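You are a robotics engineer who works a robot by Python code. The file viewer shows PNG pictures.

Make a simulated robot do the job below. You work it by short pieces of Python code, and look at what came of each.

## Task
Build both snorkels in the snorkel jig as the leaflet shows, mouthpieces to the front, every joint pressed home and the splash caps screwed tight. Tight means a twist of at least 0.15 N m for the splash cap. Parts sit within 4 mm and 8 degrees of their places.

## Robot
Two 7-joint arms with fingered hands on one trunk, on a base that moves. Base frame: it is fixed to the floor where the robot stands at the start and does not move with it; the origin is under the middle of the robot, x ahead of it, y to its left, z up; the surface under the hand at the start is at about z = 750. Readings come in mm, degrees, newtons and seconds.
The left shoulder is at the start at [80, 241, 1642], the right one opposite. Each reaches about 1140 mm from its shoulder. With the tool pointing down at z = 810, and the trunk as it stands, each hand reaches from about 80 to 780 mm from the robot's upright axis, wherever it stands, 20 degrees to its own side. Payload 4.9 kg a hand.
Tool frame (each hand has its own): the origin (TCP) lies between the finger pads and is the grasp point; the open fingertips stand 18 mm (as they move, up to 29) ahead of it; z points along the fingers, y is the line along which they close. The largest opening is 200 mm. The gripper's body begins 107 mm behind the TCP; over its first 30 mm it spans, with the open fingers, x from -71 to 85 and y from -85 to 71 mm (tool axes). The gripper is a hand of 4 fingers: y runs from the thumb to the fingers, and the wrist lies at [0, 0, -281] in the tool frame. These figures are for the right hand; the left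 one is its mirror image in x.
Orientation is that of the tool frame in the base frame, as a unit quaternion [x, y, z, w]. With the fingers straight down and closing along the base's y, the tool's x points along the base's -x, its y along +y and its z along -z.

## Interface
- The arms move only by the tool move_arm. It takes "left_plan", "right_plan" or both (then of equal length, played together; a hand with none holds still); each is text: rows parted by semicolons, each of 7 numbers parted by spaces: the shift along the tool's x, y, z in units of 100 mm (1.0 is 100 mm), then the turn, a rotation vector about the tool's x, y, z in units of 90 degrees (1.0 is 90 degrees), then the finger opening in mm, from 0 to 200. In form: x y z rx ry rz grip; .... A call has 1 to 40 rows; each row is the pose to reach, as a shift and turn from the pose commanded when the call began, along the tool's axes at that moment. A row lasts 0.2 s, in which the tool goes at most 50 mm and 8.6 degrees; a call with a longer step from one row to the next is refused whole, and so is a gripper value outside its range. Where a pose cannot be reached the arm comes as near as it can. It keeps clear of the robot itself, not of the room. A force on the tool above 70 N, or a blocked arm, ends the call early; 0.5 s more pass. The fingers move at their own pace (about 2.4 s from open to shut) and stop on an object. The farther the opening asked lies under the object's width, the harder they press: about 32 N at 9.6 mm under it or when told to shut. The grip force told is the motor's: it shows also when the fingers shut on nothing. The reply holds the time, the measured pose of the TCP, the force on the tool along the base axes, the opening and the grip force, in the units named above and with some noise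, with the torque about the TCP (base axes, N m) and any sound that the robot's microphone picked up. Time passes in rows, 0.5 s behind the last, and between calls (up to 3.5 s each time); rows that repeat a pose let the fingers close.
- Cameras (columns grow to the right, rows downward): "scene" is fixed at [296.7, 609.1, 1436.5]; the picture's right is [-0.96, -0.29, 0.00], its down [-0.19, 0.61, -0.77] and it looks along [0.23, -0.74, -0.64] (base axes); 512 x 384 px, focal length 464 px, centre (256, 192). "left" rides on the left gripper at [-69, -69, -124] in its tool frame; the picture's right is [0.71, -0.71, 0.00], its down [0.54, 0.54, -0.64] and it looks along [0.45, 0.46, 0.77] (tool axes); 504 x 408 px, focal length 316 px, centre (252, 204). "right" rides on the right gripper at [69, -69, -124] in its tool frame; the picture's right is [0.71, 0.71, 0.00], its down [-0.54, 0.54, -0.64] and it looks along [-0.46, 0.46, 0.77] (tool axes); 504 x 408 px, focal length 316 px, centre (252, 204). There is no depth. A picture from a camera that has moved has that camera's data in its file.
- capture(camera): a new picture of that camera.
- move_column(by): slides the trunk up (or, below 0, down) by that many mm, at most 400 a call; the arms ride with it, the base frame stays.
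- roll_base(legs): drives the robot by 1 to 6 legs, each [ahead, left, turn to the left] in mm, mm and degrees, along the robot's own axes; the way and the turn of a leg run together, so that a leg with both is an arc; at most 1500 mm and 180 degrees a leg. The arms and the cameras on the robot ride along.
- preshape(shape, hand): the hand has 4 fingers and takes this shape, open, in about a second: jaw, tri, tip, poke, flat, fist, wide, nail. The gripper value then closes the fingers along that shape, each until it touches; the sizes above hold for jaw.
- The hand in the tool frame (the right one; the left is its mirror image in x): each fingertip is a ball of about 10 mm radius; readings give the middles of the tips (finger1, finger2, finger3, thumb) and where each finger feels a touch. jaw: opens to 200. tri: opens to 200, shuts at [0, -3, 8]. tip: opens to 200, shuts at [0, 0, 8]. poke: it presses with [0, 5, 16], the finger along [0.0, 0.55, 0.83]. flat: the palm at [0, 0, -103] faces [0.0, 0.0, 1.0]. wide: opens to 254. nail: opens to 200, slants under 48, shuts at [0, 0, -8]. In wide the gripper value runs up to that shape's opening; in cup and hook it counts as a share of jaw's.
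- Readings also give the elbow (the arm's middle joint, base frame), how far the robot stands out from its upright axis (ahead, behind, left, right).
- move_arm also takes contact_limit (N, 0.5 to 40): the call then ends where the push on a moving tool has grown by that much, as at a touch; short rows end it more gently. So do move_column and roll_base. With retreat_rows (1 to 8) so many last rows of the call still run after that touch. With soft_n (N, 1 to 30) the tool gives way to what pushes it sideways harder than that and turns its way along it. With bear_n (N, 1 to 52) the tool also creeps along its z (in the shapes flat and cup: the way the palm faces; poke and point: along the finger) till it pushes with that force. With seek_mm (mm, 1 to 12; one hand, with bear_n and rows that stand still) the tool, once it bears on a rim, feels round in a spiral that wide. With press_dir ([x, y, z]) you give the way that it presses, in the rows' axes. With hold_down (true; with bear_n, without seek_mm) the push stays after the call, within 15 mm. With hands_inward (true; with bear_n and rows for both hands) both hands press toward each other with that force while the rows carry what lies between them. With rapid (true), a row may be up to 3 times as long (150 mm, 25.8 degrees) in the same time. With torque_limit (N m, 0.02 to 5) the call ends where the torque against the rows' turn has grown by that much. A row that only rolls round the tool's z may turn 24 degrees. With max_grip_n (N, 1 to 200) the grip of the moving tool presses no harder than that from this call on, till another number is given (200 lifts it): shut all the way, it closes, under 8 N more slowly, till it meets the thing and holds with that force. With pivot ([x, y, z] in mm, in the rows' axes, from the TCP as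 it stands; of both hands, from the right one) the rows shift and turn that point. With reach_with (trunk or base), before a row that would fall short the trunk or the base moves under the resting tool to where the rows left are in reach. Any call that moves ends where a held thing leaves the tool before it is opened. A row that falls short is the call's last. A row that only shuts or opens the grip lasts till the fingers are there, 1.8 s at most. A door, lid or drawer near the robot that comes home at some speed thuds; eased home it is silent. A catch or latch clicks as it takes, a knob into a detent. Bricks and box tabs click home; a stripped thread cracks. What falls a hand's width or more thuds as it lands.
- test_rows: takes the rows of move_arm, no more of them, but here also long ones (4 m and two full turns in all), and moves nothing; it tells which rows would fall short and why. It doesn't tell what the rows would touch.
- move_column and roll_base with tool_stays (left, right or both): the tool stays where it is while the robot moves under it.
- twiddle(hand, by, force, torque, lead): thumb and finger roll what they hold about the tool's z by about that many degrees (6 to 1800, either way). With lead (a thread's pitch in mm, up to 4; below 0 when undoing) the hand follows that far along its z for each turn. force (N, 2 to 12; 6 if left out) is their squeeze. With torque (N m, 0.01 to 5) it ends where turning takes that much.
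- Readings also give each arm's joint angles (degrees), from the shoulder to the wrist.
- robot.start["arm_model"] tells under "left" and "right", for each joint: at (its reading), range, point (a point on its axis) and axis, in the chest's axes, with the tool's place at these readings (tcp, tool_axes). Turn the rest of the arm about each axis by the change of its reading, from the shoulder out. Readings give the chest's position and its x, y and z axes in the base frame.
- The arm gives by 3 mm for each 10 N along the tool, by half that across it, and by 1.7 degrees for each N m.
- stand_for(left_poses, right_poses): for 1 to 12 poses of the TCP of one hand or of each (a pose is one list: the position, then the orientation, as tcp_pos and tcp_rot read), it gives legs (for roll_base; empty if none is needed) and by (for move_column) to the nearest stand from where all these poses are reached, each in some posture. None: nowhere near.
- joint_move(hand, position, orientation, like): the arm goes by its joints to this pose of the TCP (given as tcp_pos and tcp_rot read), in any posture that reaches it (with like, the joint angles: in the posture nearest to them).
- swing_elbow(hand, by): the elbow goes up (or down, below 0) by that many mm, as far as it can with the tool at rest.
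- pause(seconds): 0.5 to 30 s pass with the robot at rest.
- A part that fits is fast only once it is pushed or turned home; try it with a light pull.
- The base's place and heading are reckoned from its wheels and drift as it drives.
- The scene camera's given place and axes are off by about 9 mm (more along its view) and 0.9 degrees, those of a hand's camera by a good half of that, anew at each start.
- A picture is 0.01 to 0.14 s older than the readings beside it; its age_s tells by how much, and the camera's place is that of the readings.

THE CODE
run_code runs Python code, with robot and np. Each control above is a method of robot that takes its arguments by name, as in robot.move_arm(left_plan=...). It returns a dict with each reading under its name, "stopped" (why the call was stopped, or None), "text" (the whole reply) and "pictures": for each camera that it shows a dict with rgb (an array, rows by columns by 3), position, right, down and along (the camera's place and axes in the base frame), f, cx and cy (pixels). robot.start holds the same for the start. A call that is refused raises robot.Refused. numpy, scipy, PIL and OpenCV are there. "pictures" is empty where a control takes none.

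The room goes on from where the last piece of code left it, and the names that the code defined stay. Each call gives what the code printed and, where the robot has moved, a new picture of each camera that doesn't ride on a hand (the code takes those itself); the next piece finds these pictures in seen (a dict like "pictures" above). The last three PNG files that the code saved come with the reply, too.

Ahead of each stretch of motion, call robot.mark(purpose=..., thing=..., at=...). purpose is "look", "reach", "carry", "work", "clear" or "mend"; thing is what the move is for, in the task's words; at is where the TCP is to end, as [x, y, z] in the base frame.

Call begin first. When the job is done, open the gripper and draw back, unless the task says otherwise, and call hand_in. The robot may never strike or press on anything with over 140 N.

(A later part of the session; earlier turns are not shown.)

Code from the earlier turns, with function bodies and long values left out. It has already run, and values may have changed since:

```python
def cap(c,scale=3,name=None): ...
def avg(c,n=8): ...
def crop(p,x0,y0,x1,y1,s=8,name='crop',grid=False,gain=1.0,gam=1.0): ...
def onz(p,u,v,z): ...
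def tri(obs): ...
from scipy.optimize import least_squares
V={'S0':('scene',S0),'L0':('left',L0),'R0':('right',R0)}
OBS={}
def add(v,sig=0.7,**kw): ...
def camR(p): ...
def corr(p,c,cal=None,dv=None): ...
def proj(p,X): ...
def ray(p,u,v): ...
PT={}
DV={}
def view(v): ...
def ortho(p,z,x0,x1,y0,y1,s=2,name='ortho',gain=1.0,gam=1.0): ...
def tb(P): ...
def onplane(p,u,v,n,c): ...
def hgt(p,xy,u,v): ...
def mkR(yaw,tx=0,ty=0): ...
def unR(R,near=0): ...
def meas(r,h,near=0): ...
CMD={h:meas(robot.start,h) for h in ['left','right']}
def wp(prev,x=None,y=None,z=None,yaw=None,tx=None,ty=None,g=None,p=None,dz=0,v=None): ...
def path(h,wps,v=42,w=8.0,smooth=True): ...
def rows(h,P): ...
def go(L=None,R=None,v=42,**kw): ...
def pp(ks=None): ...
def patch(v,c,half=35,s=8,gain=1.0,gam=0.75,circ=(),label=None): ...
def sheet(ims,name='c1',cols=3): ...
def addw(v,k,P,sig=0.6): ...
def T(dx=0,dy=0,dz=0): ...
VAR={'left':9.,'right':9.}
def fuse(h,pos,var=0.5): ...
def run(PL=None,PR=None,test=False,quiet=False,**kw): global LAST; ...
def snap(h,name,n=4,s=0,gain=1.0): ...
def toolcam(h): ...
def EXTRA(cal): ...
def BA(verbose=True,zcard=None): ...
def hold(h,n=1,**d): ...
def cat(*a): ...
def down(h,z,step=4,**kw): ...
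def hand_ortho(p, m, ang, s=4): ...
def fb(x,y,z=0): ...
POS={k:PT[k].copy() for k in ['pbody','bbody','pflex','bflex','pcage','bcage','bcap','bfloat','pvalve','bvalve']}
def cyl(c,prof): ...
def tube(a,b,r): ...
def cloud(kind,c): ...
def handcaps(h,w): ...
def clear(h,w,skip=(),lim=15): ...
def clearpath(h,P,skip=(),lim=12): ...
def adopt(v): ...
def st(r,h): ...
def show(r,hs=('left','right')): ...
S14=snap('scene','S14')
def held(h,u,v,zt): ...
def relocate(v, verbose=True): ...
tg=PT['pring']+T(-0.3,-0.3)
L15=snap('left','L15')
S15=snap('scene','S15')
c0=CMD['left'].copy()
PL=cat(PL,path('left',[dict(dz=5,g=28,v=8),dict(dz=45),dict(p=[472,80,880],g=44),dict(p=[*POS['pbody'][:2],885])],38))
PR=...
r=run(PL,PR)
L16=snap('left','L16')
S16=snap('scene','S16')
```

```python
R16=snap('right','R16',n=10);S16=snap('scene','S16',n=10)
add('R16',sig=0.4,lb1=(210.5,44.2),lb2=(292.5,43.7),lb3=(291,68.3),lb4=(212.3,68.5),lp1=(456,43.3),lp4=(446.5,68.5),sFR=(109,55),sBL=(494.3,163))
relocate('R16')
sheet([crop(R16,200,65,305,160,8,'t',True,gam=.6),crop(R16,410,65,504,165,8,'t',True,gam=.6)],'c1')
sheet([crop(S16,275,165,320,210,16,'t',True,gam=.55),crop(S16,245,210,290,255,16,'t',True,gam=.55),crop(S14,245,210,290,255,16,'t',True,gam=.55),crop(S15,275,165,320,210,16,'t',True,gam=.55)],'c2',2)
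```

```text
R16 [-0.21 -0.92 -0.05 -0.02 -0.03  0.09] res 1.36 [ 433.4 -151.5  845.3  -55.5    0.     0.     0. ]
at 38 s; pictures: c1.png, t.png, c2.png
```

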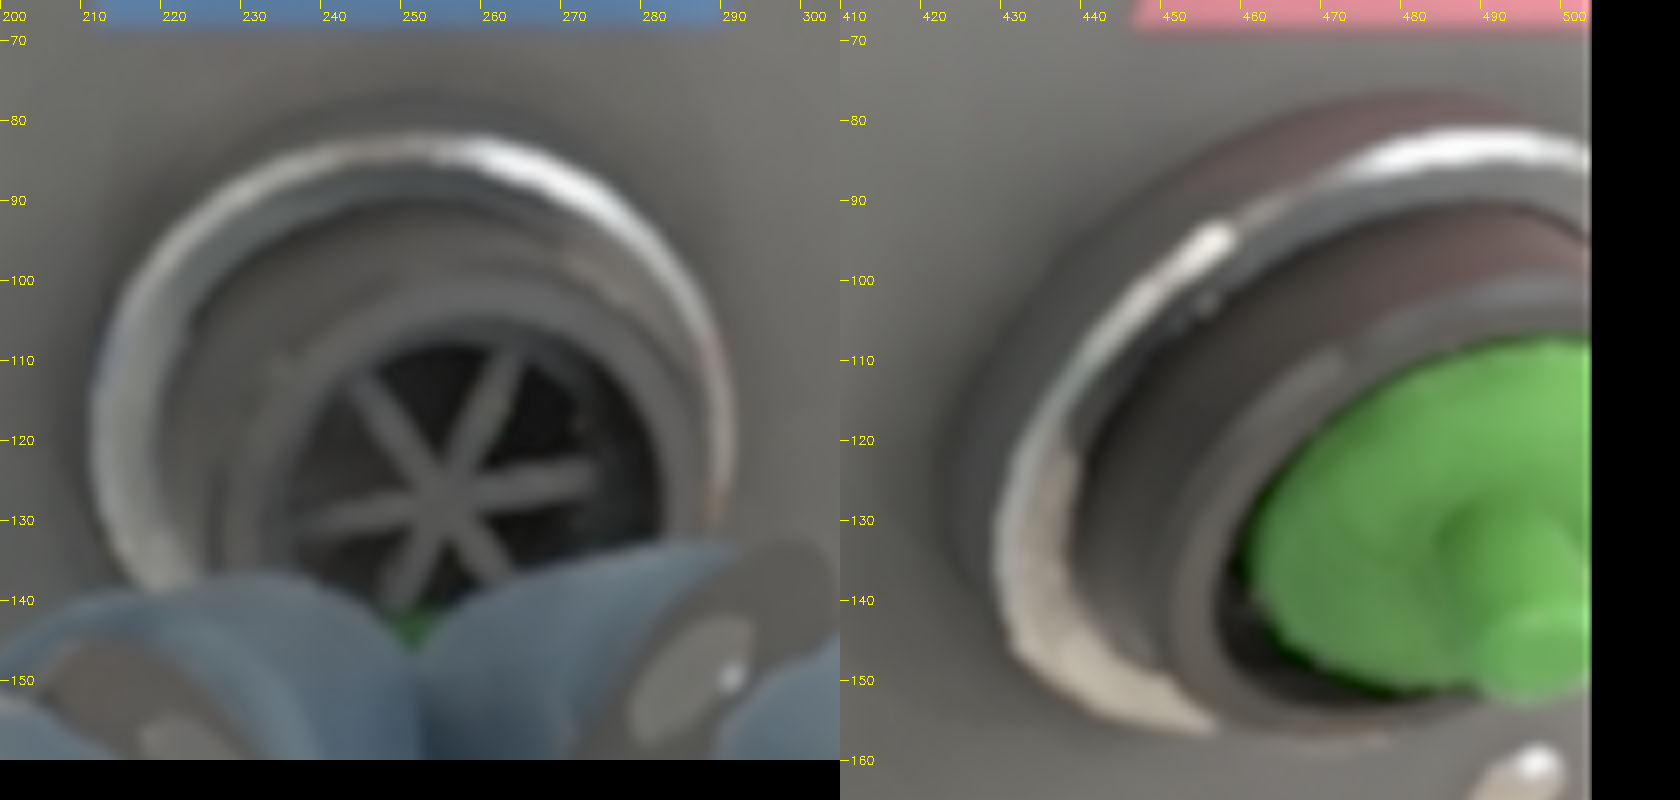

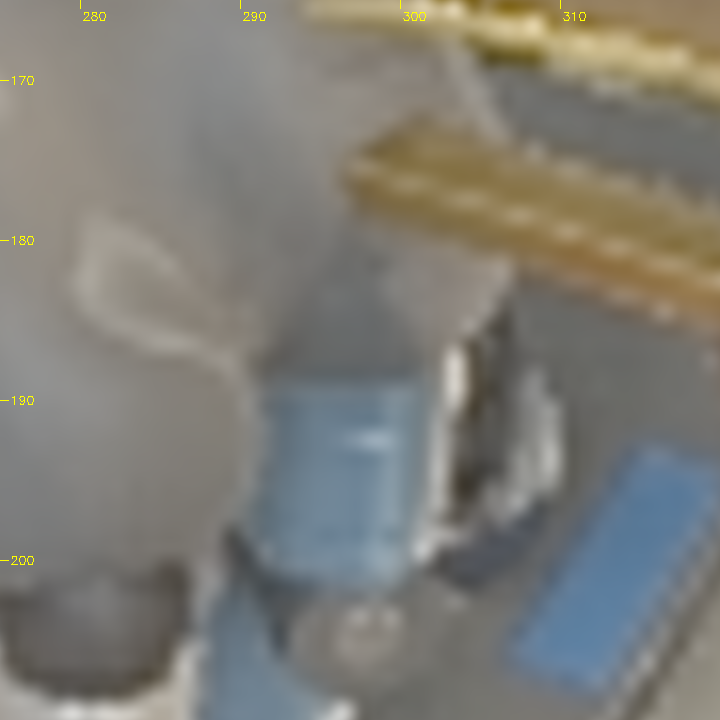

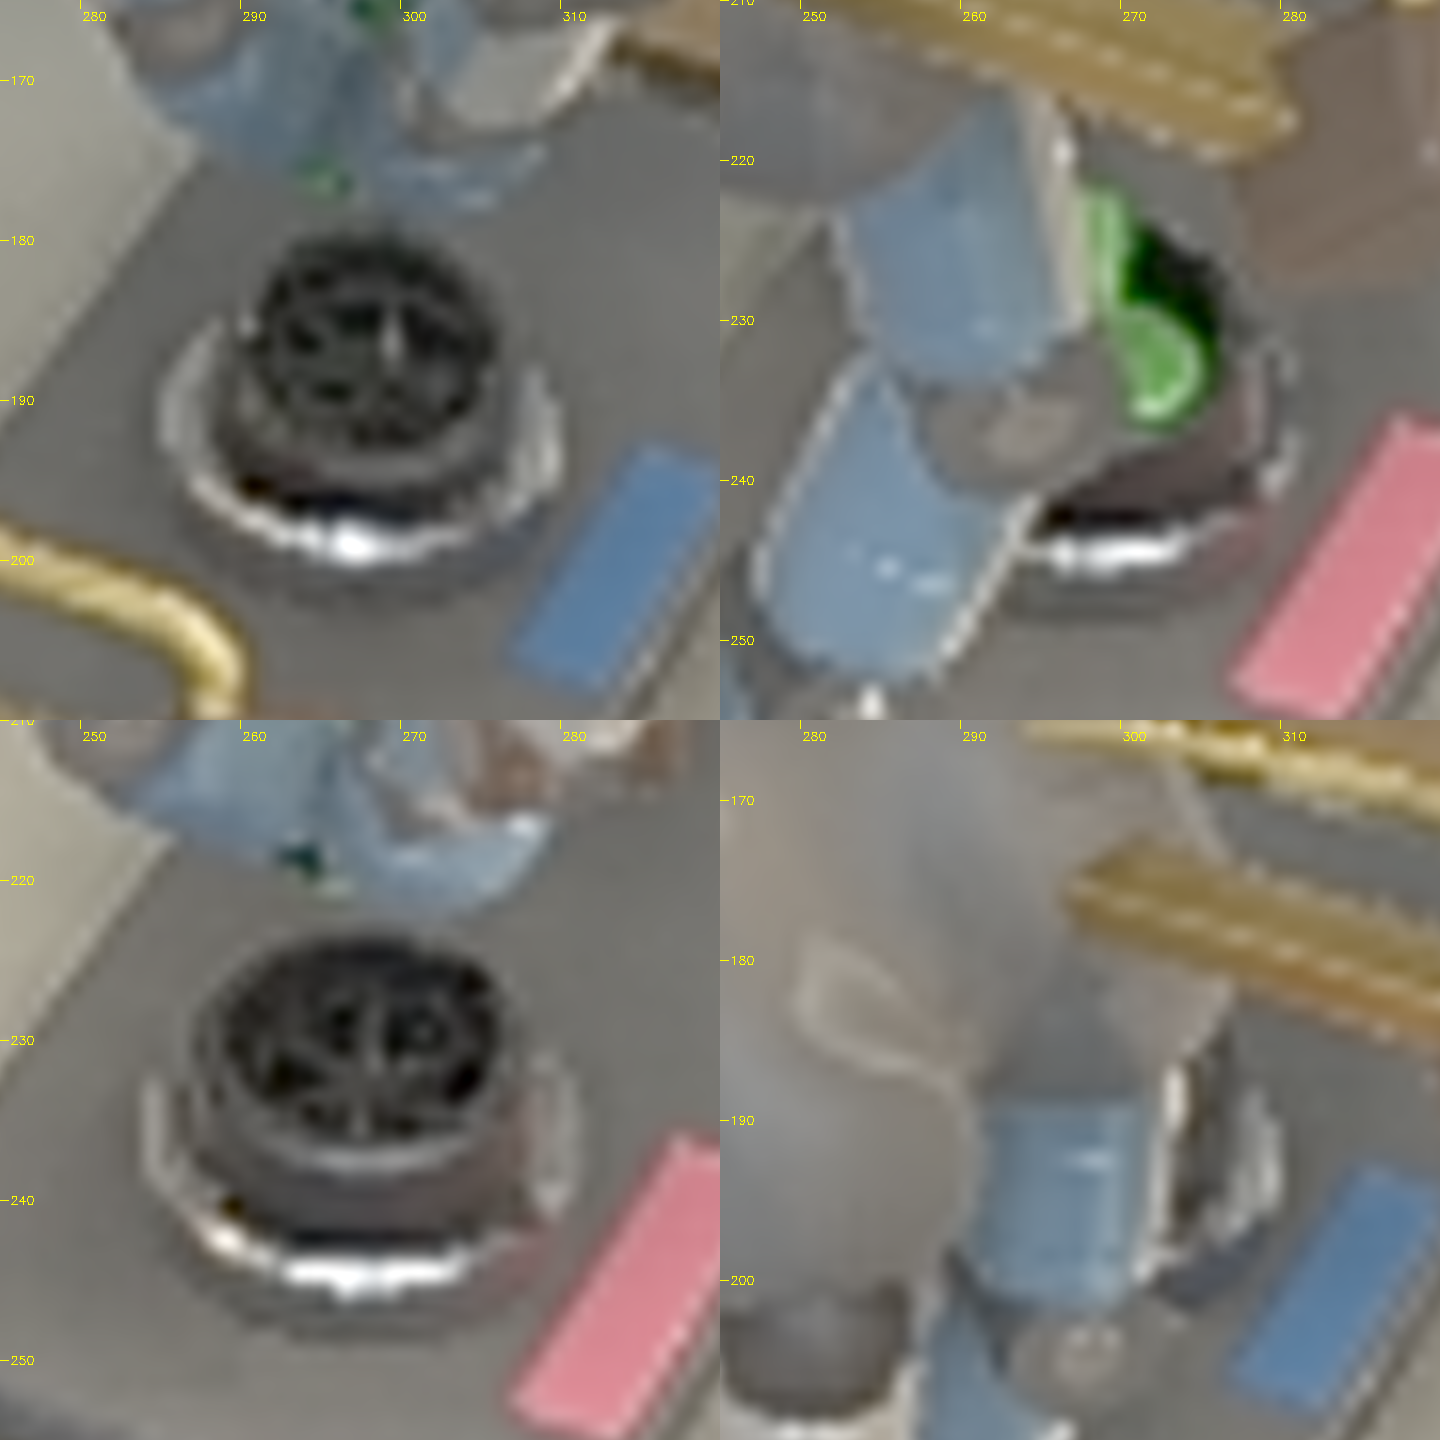

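```python
X,e=tri([(view('R16'),497,146.5),(view('S16'),268.6,223.3)]); print('stem top',tb(X-PT['pring']*[1,1,0]),e)
def circ3(c,n,r,N=72):
    n=np.asarray(n,float)/np.linalg.norm(n); u=np.cross(n,[0,1,0]); u/=np.linalg.norm(u); w=np.cross(n,u); t=np.linspace(0,2*np.pi,N,endpoint=False)
    return np.asarray(c)+r*(np.outer(np.cos(t),u)+np.outer(np.sin(t),w))
def fitcircle(obs,c0,r,fixr=True,prior=(20,20,20,1,1)):
    def f(x):
        C=circ3(c0+T(*x[:3]),T(x[3],x[4],1),r if fixr else x[5],360); res=[]
        for p,pts in obs:
            uv=proj(p,C); res+=list(np.linalg.norm(uv[None]-np.array(pts)[:,None],axis=2).min(1))
        return np.r_[res,x[:5]/np.array(prior)]
    s=least_squares(f,np.r_[np.zeros(5),r],diff_step=None,x_scale=[1,1,1,.03,.03,1],jac='3-point'); return s.x,np.abs(s.fun[:-5]).mean()
def cp(x0,y0,s,pts,dx=0,dy=0): return [(x0+(X-dx)/s,y0+(Y-dy)/s) for X,Y in pts]
disc=[(view('R16'),cp(410,65,8,[(1253,560),(1270,490),(1330,420),(1400,375),(1480,348),(1560,340),(1270,630),(1330,675),(1410,690)],840)),(view('S16'),cp(245,210,16,[(1150,432),(1195,410),(1213,370),(1195,328),(1150,305)],720))]
x,e=fitcircle(disc,np.r_[PT['pring'][:2],785],15.4); print('valve disc',np.array2string(x,precision=2),e)
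rim=[(view('R16'),cp(200,65,8,[(262,520),(275,440),(320,370),(390,325),(470,315),(560,340),(630,400),(665,480),(667,520)])),(view('S16'),cp(275,165,16,[(250,345),(280,275),(370,245),(460,280),(497,340),(470,410),(380,448),(290,420)]))]
x,e=fitcircle(rim,np.r_[PT['bring'][:2],787],17.1); print('blue cap rim',np.array2string(x,precision=2),e)
rim=[(view('R16'),cp(410,65,8,[(1215,610),(1230,530),(1290,440),(1380,375),(1480,342),(1240,680),(1330,712)],840)),(view('S16'),cp(245,210,16,[(1225,330),(1200,260),(1150,225)],720))]
x,e=fitcircle(rim,np.r_[PT['pring'][:2],787],17.1); print('pink cap rim',np.array2string(x,precision=2),e)
```

```text
stem top [ -0.2  -1.8 803.1] [array([ 0.3, -1.2]), array([-0.3, -0.2])]
valve disc [-0.58  3.76 -0.84 -0.01 -0.19 15.4 ] 0.44920802661693
blue cap rim [-1.96  4.22  2.49 -0.43  0.31 17.1 ] 0.42252248070648696
pink cap rim [-0.93 -0.08 -0.    0.01 -0.03 17.1 ] 0.33568591712128965
at 38 s; pictures: none, as the robot has not moved
```

```python
tg=PT['bring']+T(5.5,-15)
robot.mark(purpose='mend',thing='purge cap',at=[*tg[:2],809])
r=go(R=[dict(p=[*tg[:2],826])],v=14)
r=down('right',807.5,2.5,contact_limit=6)
R17=snap('right','R17',n=6);S17=snap('scene','S17',n=6); print(CMD['right'])
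sheet([crop(R17,190,70,350,230,5,'t',True,gam=.6),crop(S17,272,165,322,215,16,'t',True,gam=.55)],'c1')
```

```text
right pose [ 431.2 -168.3  824.7  -55.7    0.2    0.     4.3] err [-2.8 -0.9 -1.3] F [-0.6, -0.4, 0.4]  T [0.02, -0.01, -0.02] grip 12.0 touch [[4.1, 0.7, 7.6], [-0.9, 5.1, 8.6], [-4.5, -0.2, 8.5], [0.2, -4.2, 8.0]]
  | t: 39.1
right pose [ 433.  -168.1  817.   -55.7    0.     0.     4.5] err [-0.2 -0.4  9.5] F [0.6, -0.1, 0.1]  T [0.0, 0.0, -0.01] grip 12.0 touch [[4.1, 0.5, 7.8], [0.9, 4.8, 8.9], [-4.2, -0.3, 8.1], [0.2, -5.1, 8.1]]
  | t: 40.8 | stopped in row 6 (right hand): the force on the tool changed by as much as was asked; the commanded pose now lies on the row's line, as far along as the tool got
[ 432.6 -168.6  816.6  -55.5    0.     0.     0. ]
at 41 s; pictures: scene, t.png, c1.png
```

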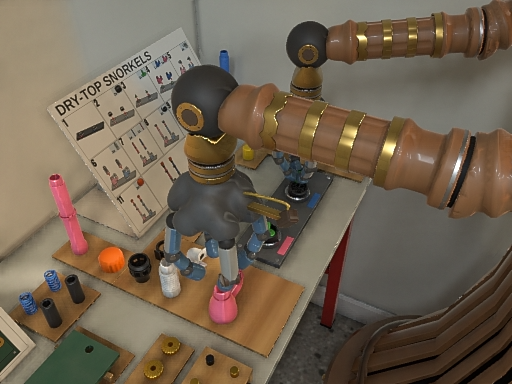

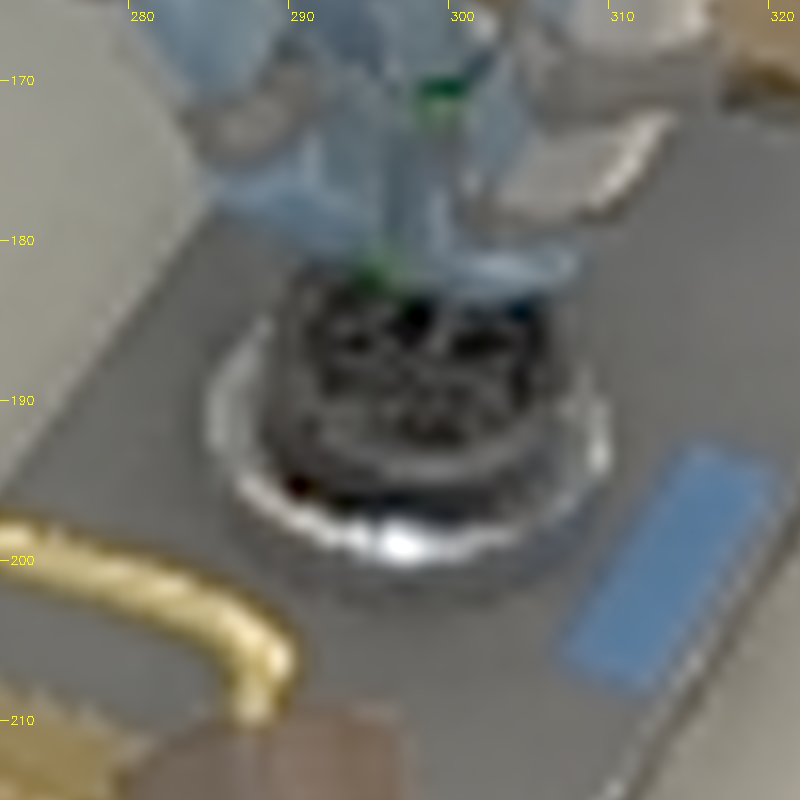

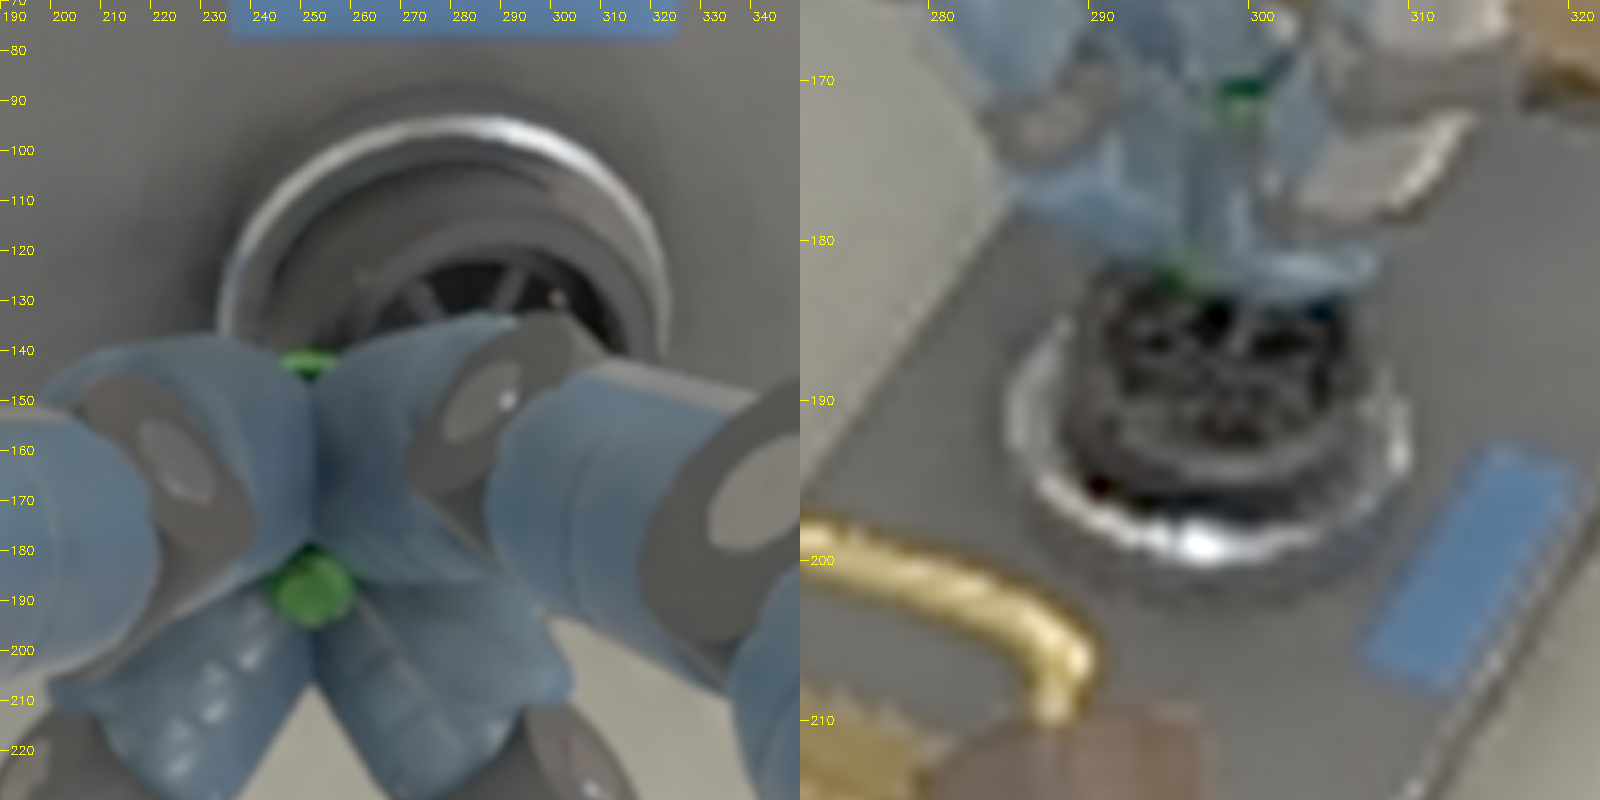

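```python
c=CMD['right'][:3].copy()
P=np.array([wp(CMD['right'],p=c+T(1.6,-4.0)*min(1,(i+1)/6)) for i in range(8)])
r=run(None,P,bear_n=14)
R18=snap('right','R18',n=6);S18=snap('scene','S18',n=6); print(CMD['right'])
sheet([crop(R18,190,70,350,230,5,'t',True,gam=.6),crop(S18,272,165,322,215,16,'t',True,gam=.55)],'c1')
```

```text
right pose [ 434.2 -170.4  807.3  -55.5    0.1    0.2    5.2] err [ 0.8  2.4 -9.3] F [-4.3, 3.9, 15.4] [-2.79, 3.46, 14.73] T [0.07, 0.07, 0.0] grip 12.5 touch [[6.5, -1.0, 11.5], [-1.3, 5.5, 11.2], [-4.9, 0.0, 8.2], [0.2, -6.3, 9.6]]
  | t: 42.9 | heard: snap
[ 434.8 -171.   802.7  -55.5    0.     0.     0. ]
at 43 s; pictures: scene, t.png, c1.png
```

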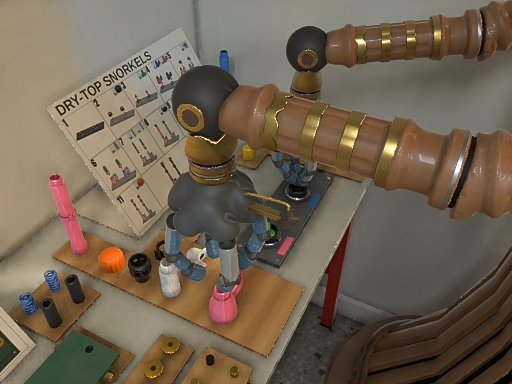

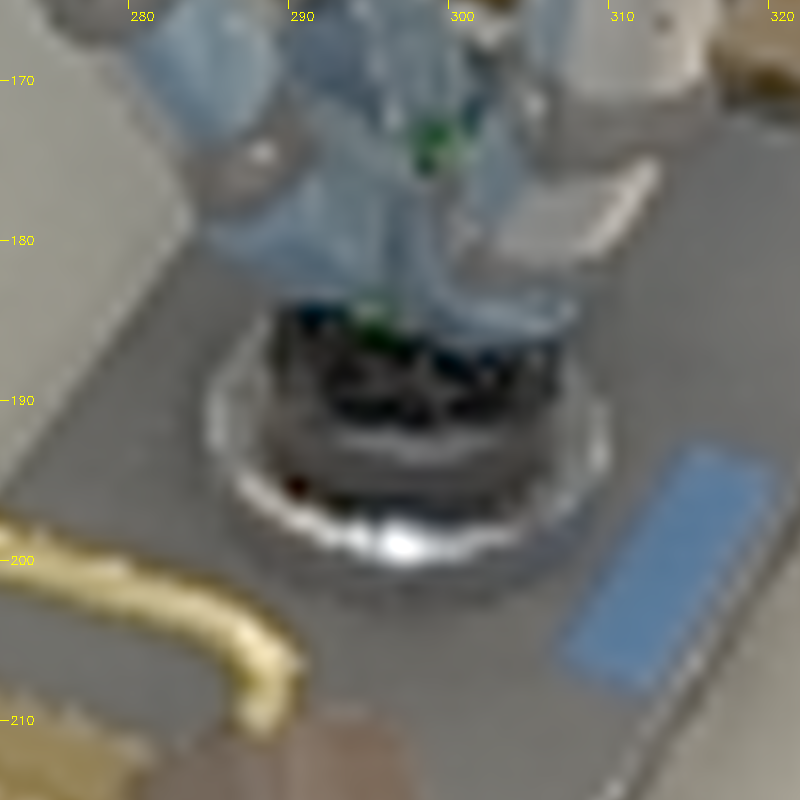

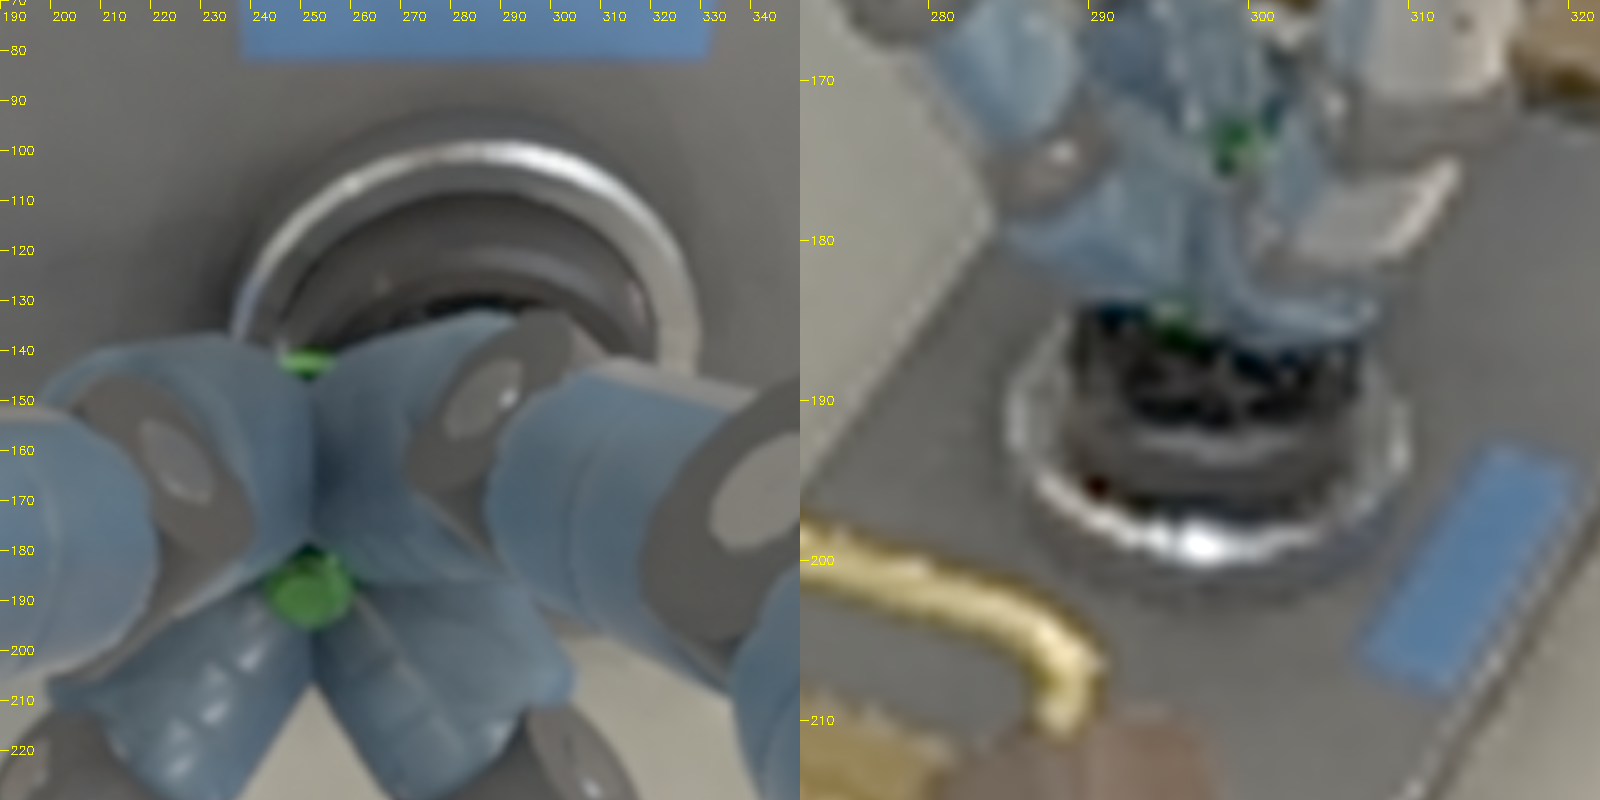

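```python
robot.mark(purpose='carry',thing='purge valve',at=[*PT['bring'][:2],803])
VAR['right']=100
r=go(R=[dict(dz=12,v=8),dict(p=[*PT['bring'][:2],818],v=9)])
R19=snap('right','R19',n=6); print(CMD['right'])
sheet([crop(R19,180,50,330,210,5,'t',True,gam=.6),patch('R19',PT['bring'],36,circ=[21.3,27.2],gam=.6)],'c1')
```

```text
right pose [ 430.6 -152.   817.7  -55.7   -0.1    0.1    4.8] err [-0.7 -0.3 -0.3] F [0.6, -0.4, 0.1]  T [-0.01, 0.01, -0.01] grip 12.0 touch [[4.2, 0.2, 8.9], [0.2, 4.2, 8.0], [-5.1, 0.1, 9.1], [-0.1, -4.7, 8.5]]
  | t: 44.6
[ 430.3 -152.1  817.8  -55.5    0.     0.     0. ]
at 45 s; pictures: scene, t.png, c1.png
```

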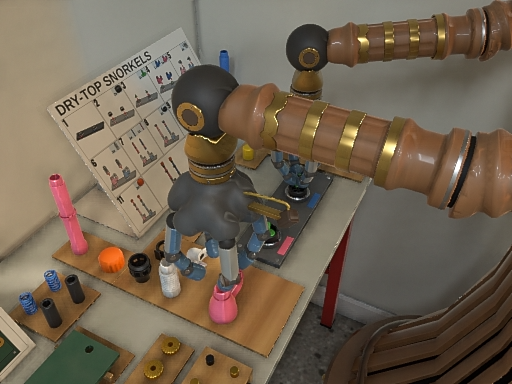

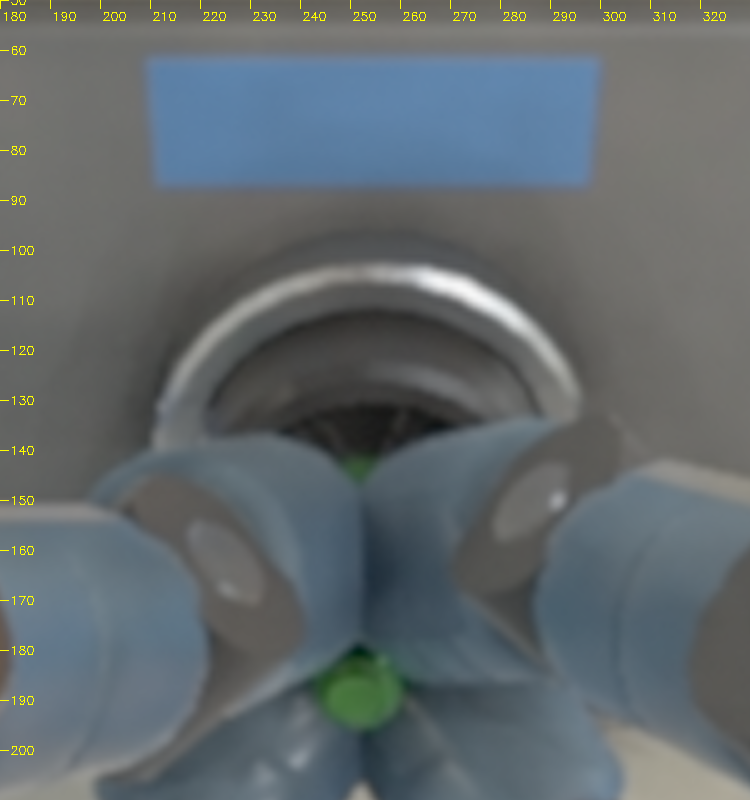

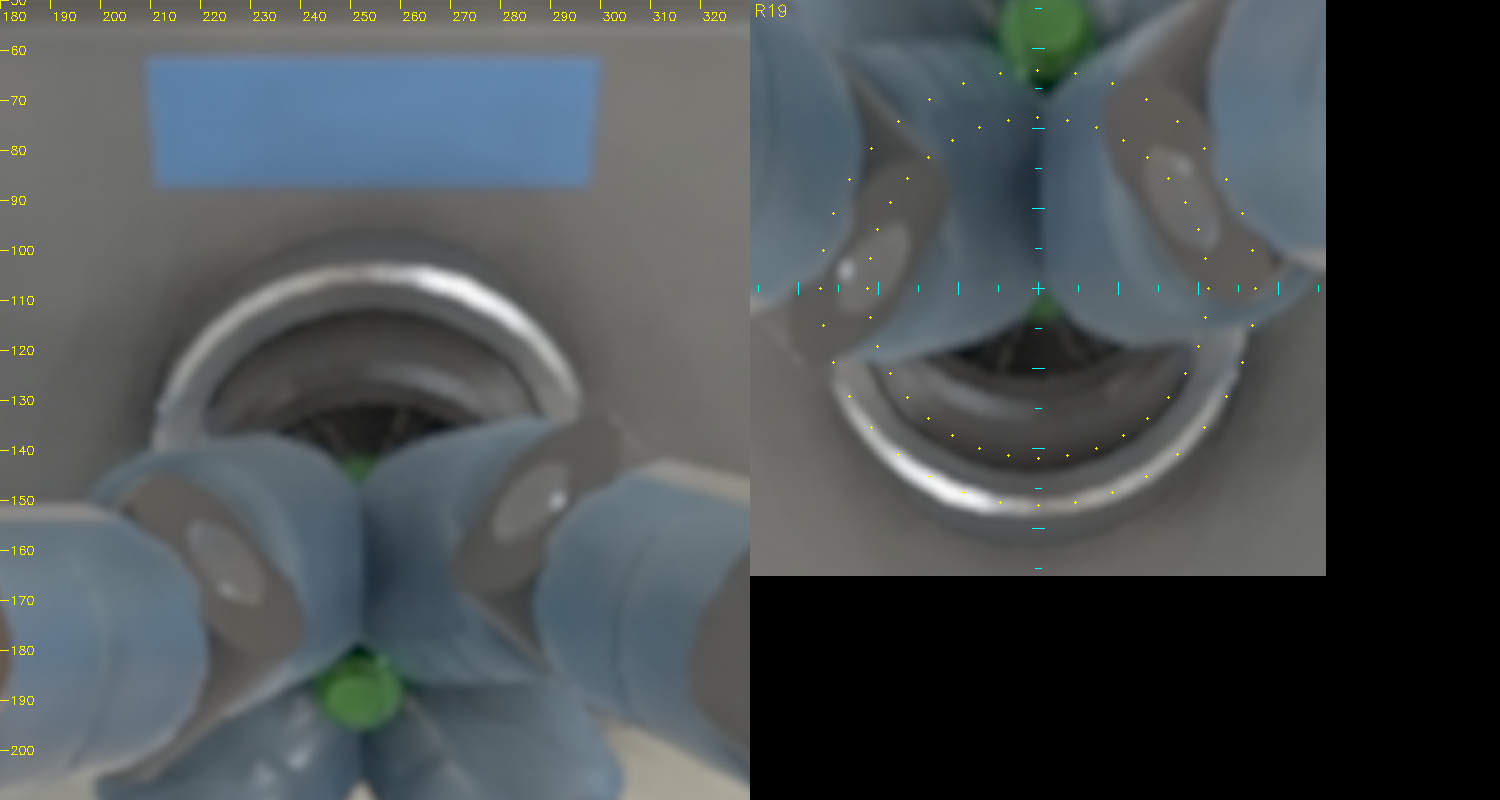

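```python
add('R19',sig=0.4,lb1=(209,61.4),lb2=(300.2,61.2),lb3=(298,87.2),lb4=(211,87.3)); relocate('R19')
tg=PT['bring']+T(0.1,0.4)
P=np.array([wp(CMD['right'],p=[*tg[:2],z]) for z in [815,812,809.5,807,805,803,801.5,800]])
r=run(None,P,contact_limit=3)
R20=snap('right','R20',n=6); print(CMD['right'])
sheet([crop(R20,180,50,330,210,5,'t',True,gam=.6)],'c1')
```

```text
R19 [ 0.62 -0.9   0.04 -0.06 -0.04 -0.  ] res 0.79 [ 431.  -153.1  818.   -55.5    0.     0.     0. ]
right pose [ 430.6 -150.7  801.6  -55.7   -0.1    0.1    5.1] err [-0.9  0.6  1.6] F [0.5, 0.9, -0.6]  T [0.0, -0.01, 0.0] grip 12.3 touch [[2.8, 0.4, 8.8], [-0.3, 4.3, 7.7], [-5.9, 0.2, 9.4], [0.1, -4.5, 8.7]]
  | t: 47.1 | stopped in row 8 (right hand): the force on the tool changed by as much as was asked; the commanded pose now lies on the row's line, as far along as the tool got
[ 430.7 -151.4  801.5  -55.5    0.     0.     0. ]
at 47 s; pictures: scene, t.png, c1.png
```

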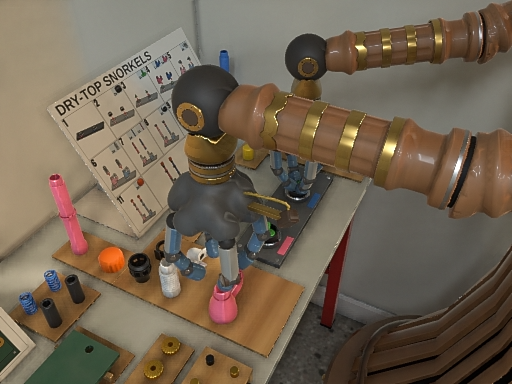

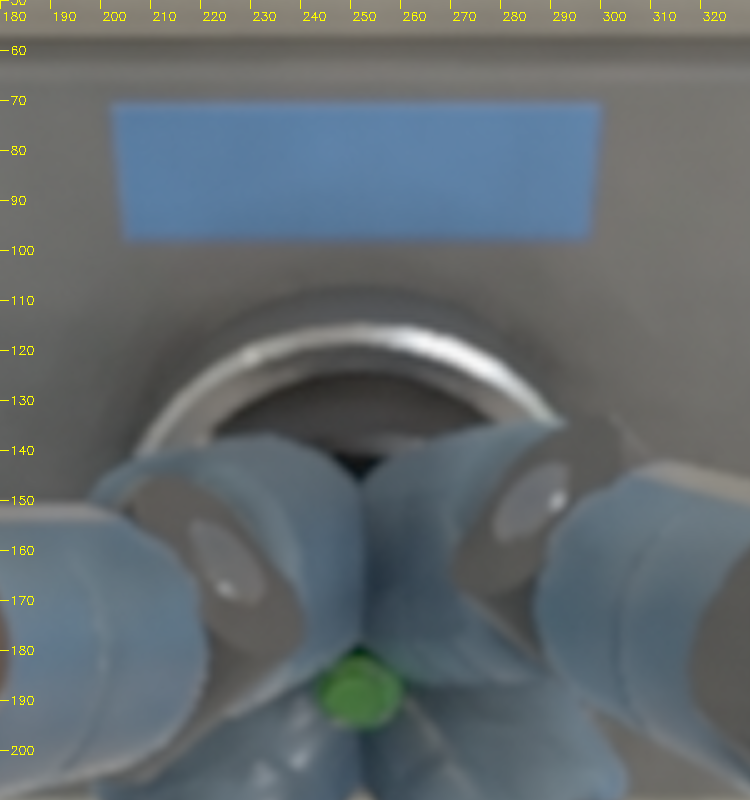

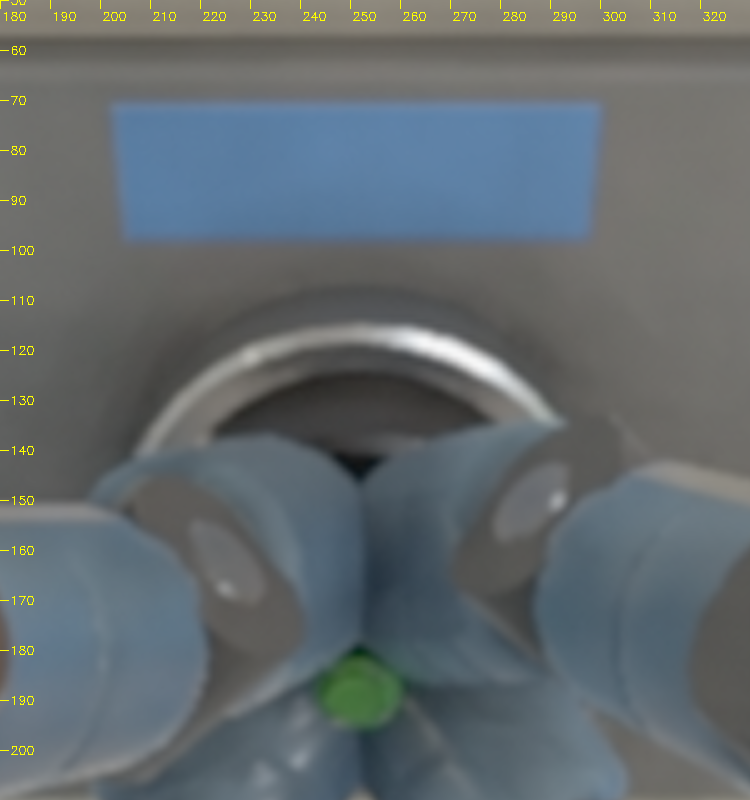

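```python
robot.mark(purpose='work',thing='purge valve',at=[*CMD['right'][:2],800])
r=run(None,hold('right',5),bear_n=12); st(r,'right'); print(CMD['right'])
```

```text
right pose [ 430.2 -150.6  801.3  -55.7    0.     0.     5.6] err [-0.5  0.8 -0.2] F [-0.1, 0.7, 11.4] [-0.42, -0.12, 11.26] T [0.0, -0.03, 0.02] grip 12.2 touch [[7.1, 1.0, 9.8], [-0.2, 5.1, 9.2], [-8.2, -0.3, 9.9], [1.0, -7.6, 8.6]]
  | t: 48.6
   right tips [[11.3, -0.2, 7.9], [0.3, 10.7, 8.0], [-11.5, -0.7, 8.5], [-0.8, -12.0, 7.6]] touch [[7.1, 1.0, 9.8], [-0.2, 5.1, 9.2], [-8.2, -0.3, 9.9], [1.0, -7.6, 8.6]]
[ 430.2 -150.7  797.9  -55.5    0.     0.     0. ]
at 49 s; pictures: scene
```

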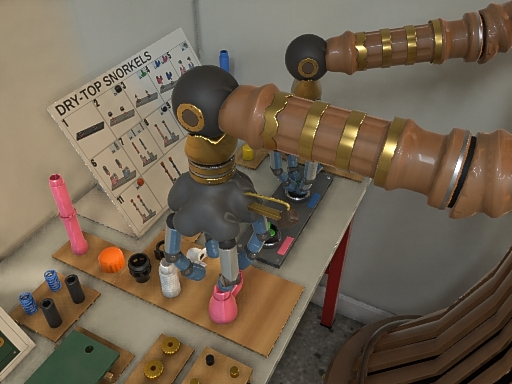

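```python
robot.mark(purpose='clear',thing='purge valve',at=[*CMD['right'][:2],840])
z=CMD['right'][2]+5.5
P=cat(hold('right',2,z=z),hold('right',3,z=z,g=26),*[hold('right',1,z=z+d,g=26) for d in (4,14,26,34)])
VAR['right']=4
r=run(None,P)
R21=snap('right','R21',n=6);S21=snap('scene','S21',n=6); print(CMD['right'])
sheet([crop(R21,180,40,330,200,5,'t',True,gam=.6),crop(S21,272,160,322,210,16,'t',True,gam=.55)],'c1')
```

```text
right pose [ 429.6 -151.2  837.5  -55.7   -0.1    0.1   26.6] err [-0.6 -0.5  0.1] F [0.0, -0.8, -0.1]  T [0.02, -0.01, 0.0] grip 0.1 touch None
  | t: 51.7
[ 430.  -150.7  837.2  -55.5    0.     0.    26. ]
at 52 s; pictures: scene, t.png, c1.png
```

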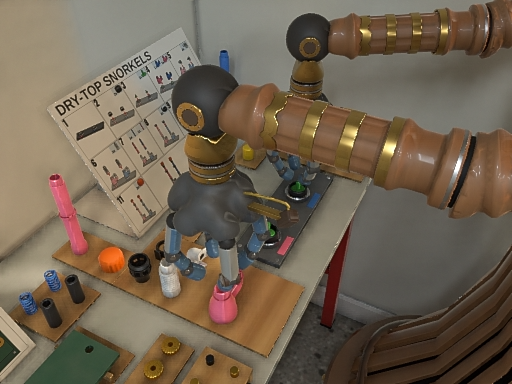

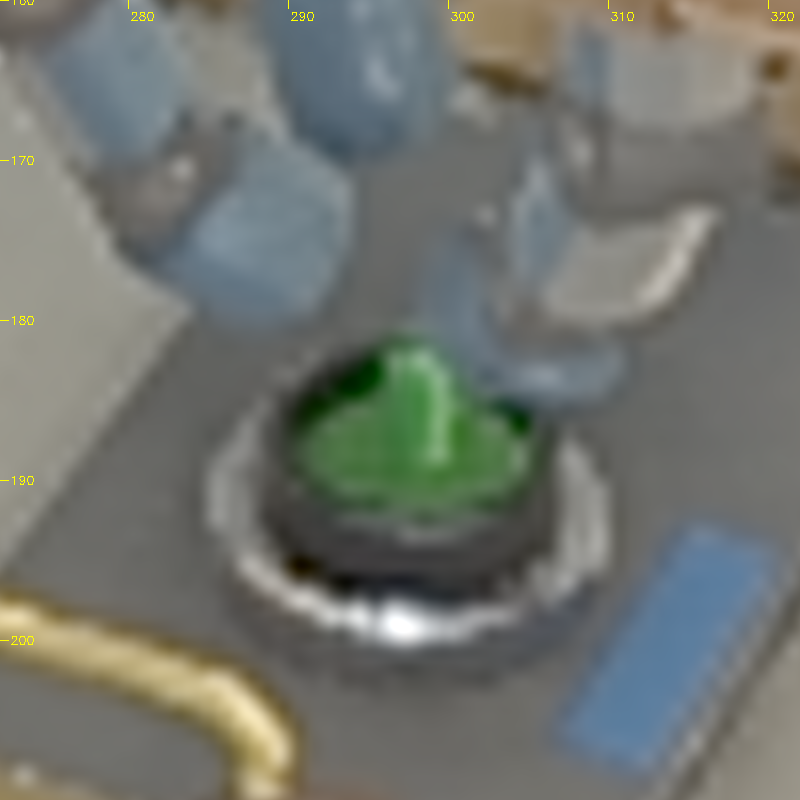

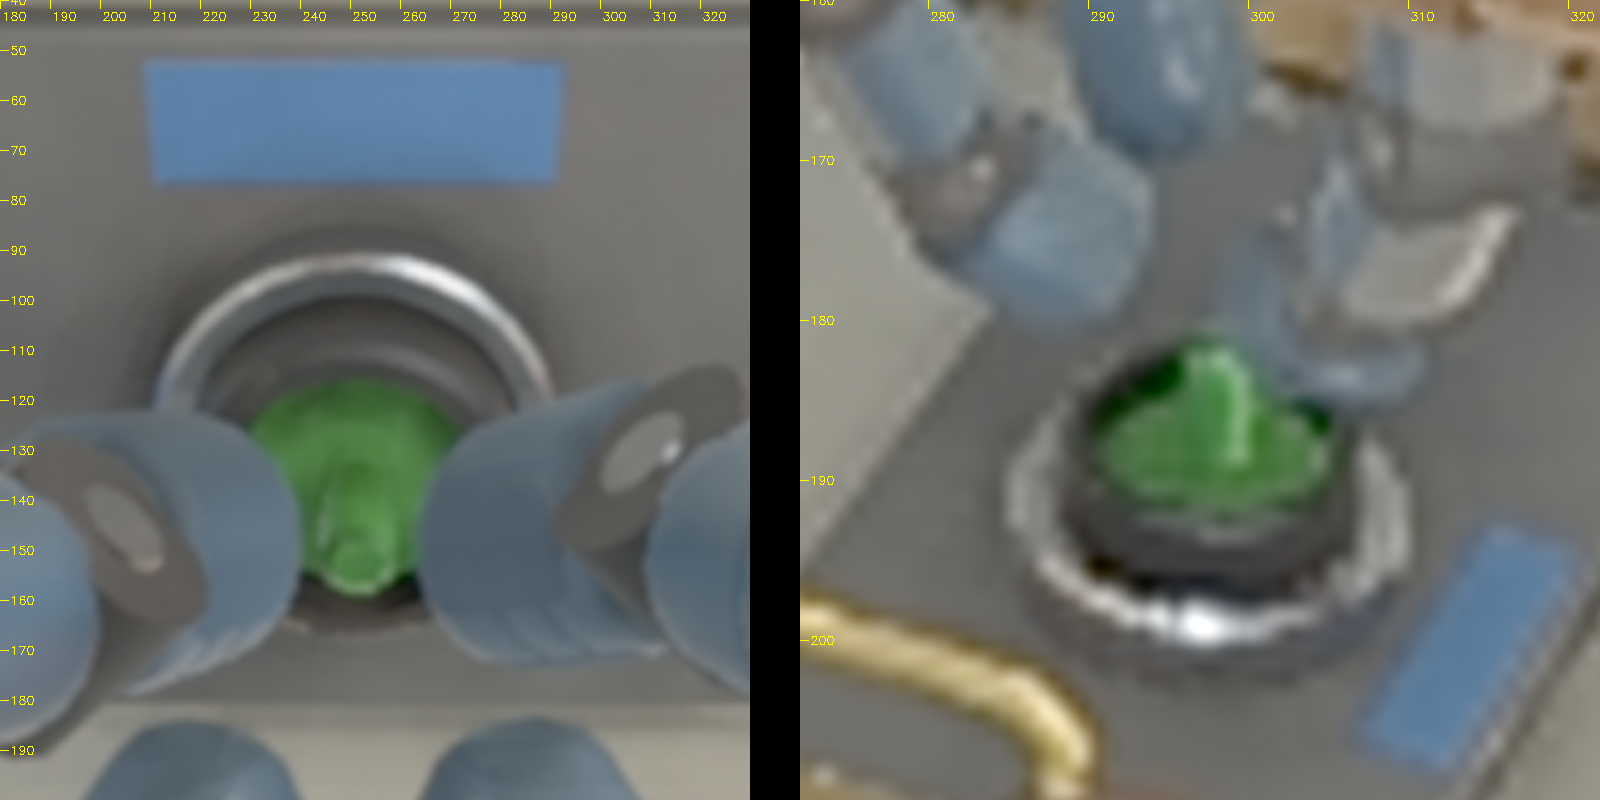

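```python
add('R21',sig=0.4,lb1=(208.8,52),lb2=(293,52.2),lb3=(291,76.6),lb4=(210.6,76.8)); relocate('R21')
X,e=tri([(view('R21'),251.5,153.5),(view('S21'),298,182)]); print('blue stem top',tb(X-PT['bring']*[1,1,0]),e)
addw('L16','pbody',POS['pbody']+T(0.1,0.0),0.4)
PL=path('left',[dict(p=[475,90,880],g=36),dict(p=[461,15,862],g=30),dict(p=[*PT['pring'][:2],845],g=28)],30)
PR=path('right',[dict(z=868,g=36),dict(p=[420,-240,890],g=44),dict(p=[*POS['bbody'][:2],885])],36)
print(clearpath('left',PL),clearpath('right',PR),len(PL),len(PR))
robot.mark(purpose='mend',thing='purge valve',at=[*PT['pring'][:2],845])
r=run(PL,PR)
L22=snap('left','L22',n=6);R22=snap('right','R22');S22=snap('scene','S22',n=6); print(CMD)
sheet([crop(L22,170,40,330,200,5,'t',True,gam=.7),crop(S22,242,205,292,255,16,'t',True,gam=.55)],'c1')
sheet([patch('R22',POS['bbody'],36,circ=[10,12.5]),crop(R22,130,40,322,232,3,'t',True,gam=.7)],'c2')
```

```text
R21 [ 0.87 -0.08 -0.08 -0.01 -0.06  0.02] res 1.08 [ 431.  -150.8  837.2  -55.5    0.     0.    26. ]
blue stem top [  0.3   0.3 798.3] [array([ 0.1, -0.7]), array([-0.1, -0.1])]
{} {} 9 8
left pose [ 459.4   -4.7  845.8 -145.4    0.1   -0.1   29.6] err [ 0.3 -0.4  0.8] F [-0.7, -0.3, 0.4]  T [-0.01, -0.01, 0.02] grip 0.1 touch None
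right pose [ 408.  -313.9  885.8  -55.7    0.1    0.1   44.2] err [-2.6 -0.3  0.8] F [-1.2, -0.6, 0.3]  T [-0.01, -0.02, -0.02] grip 0.3 touch None
  | t: 53.9
{'left': array([ 459.2,   -4.4,  845.1, -145.6,    0. ,    0. ,   28. ]), 'right': array([ 408.7, -313.4,  884.7,  -55.5,    0. ,    0. ,   44. ])}
at 54 s; pictures: scene, c1.png, t.png, c2.png
```

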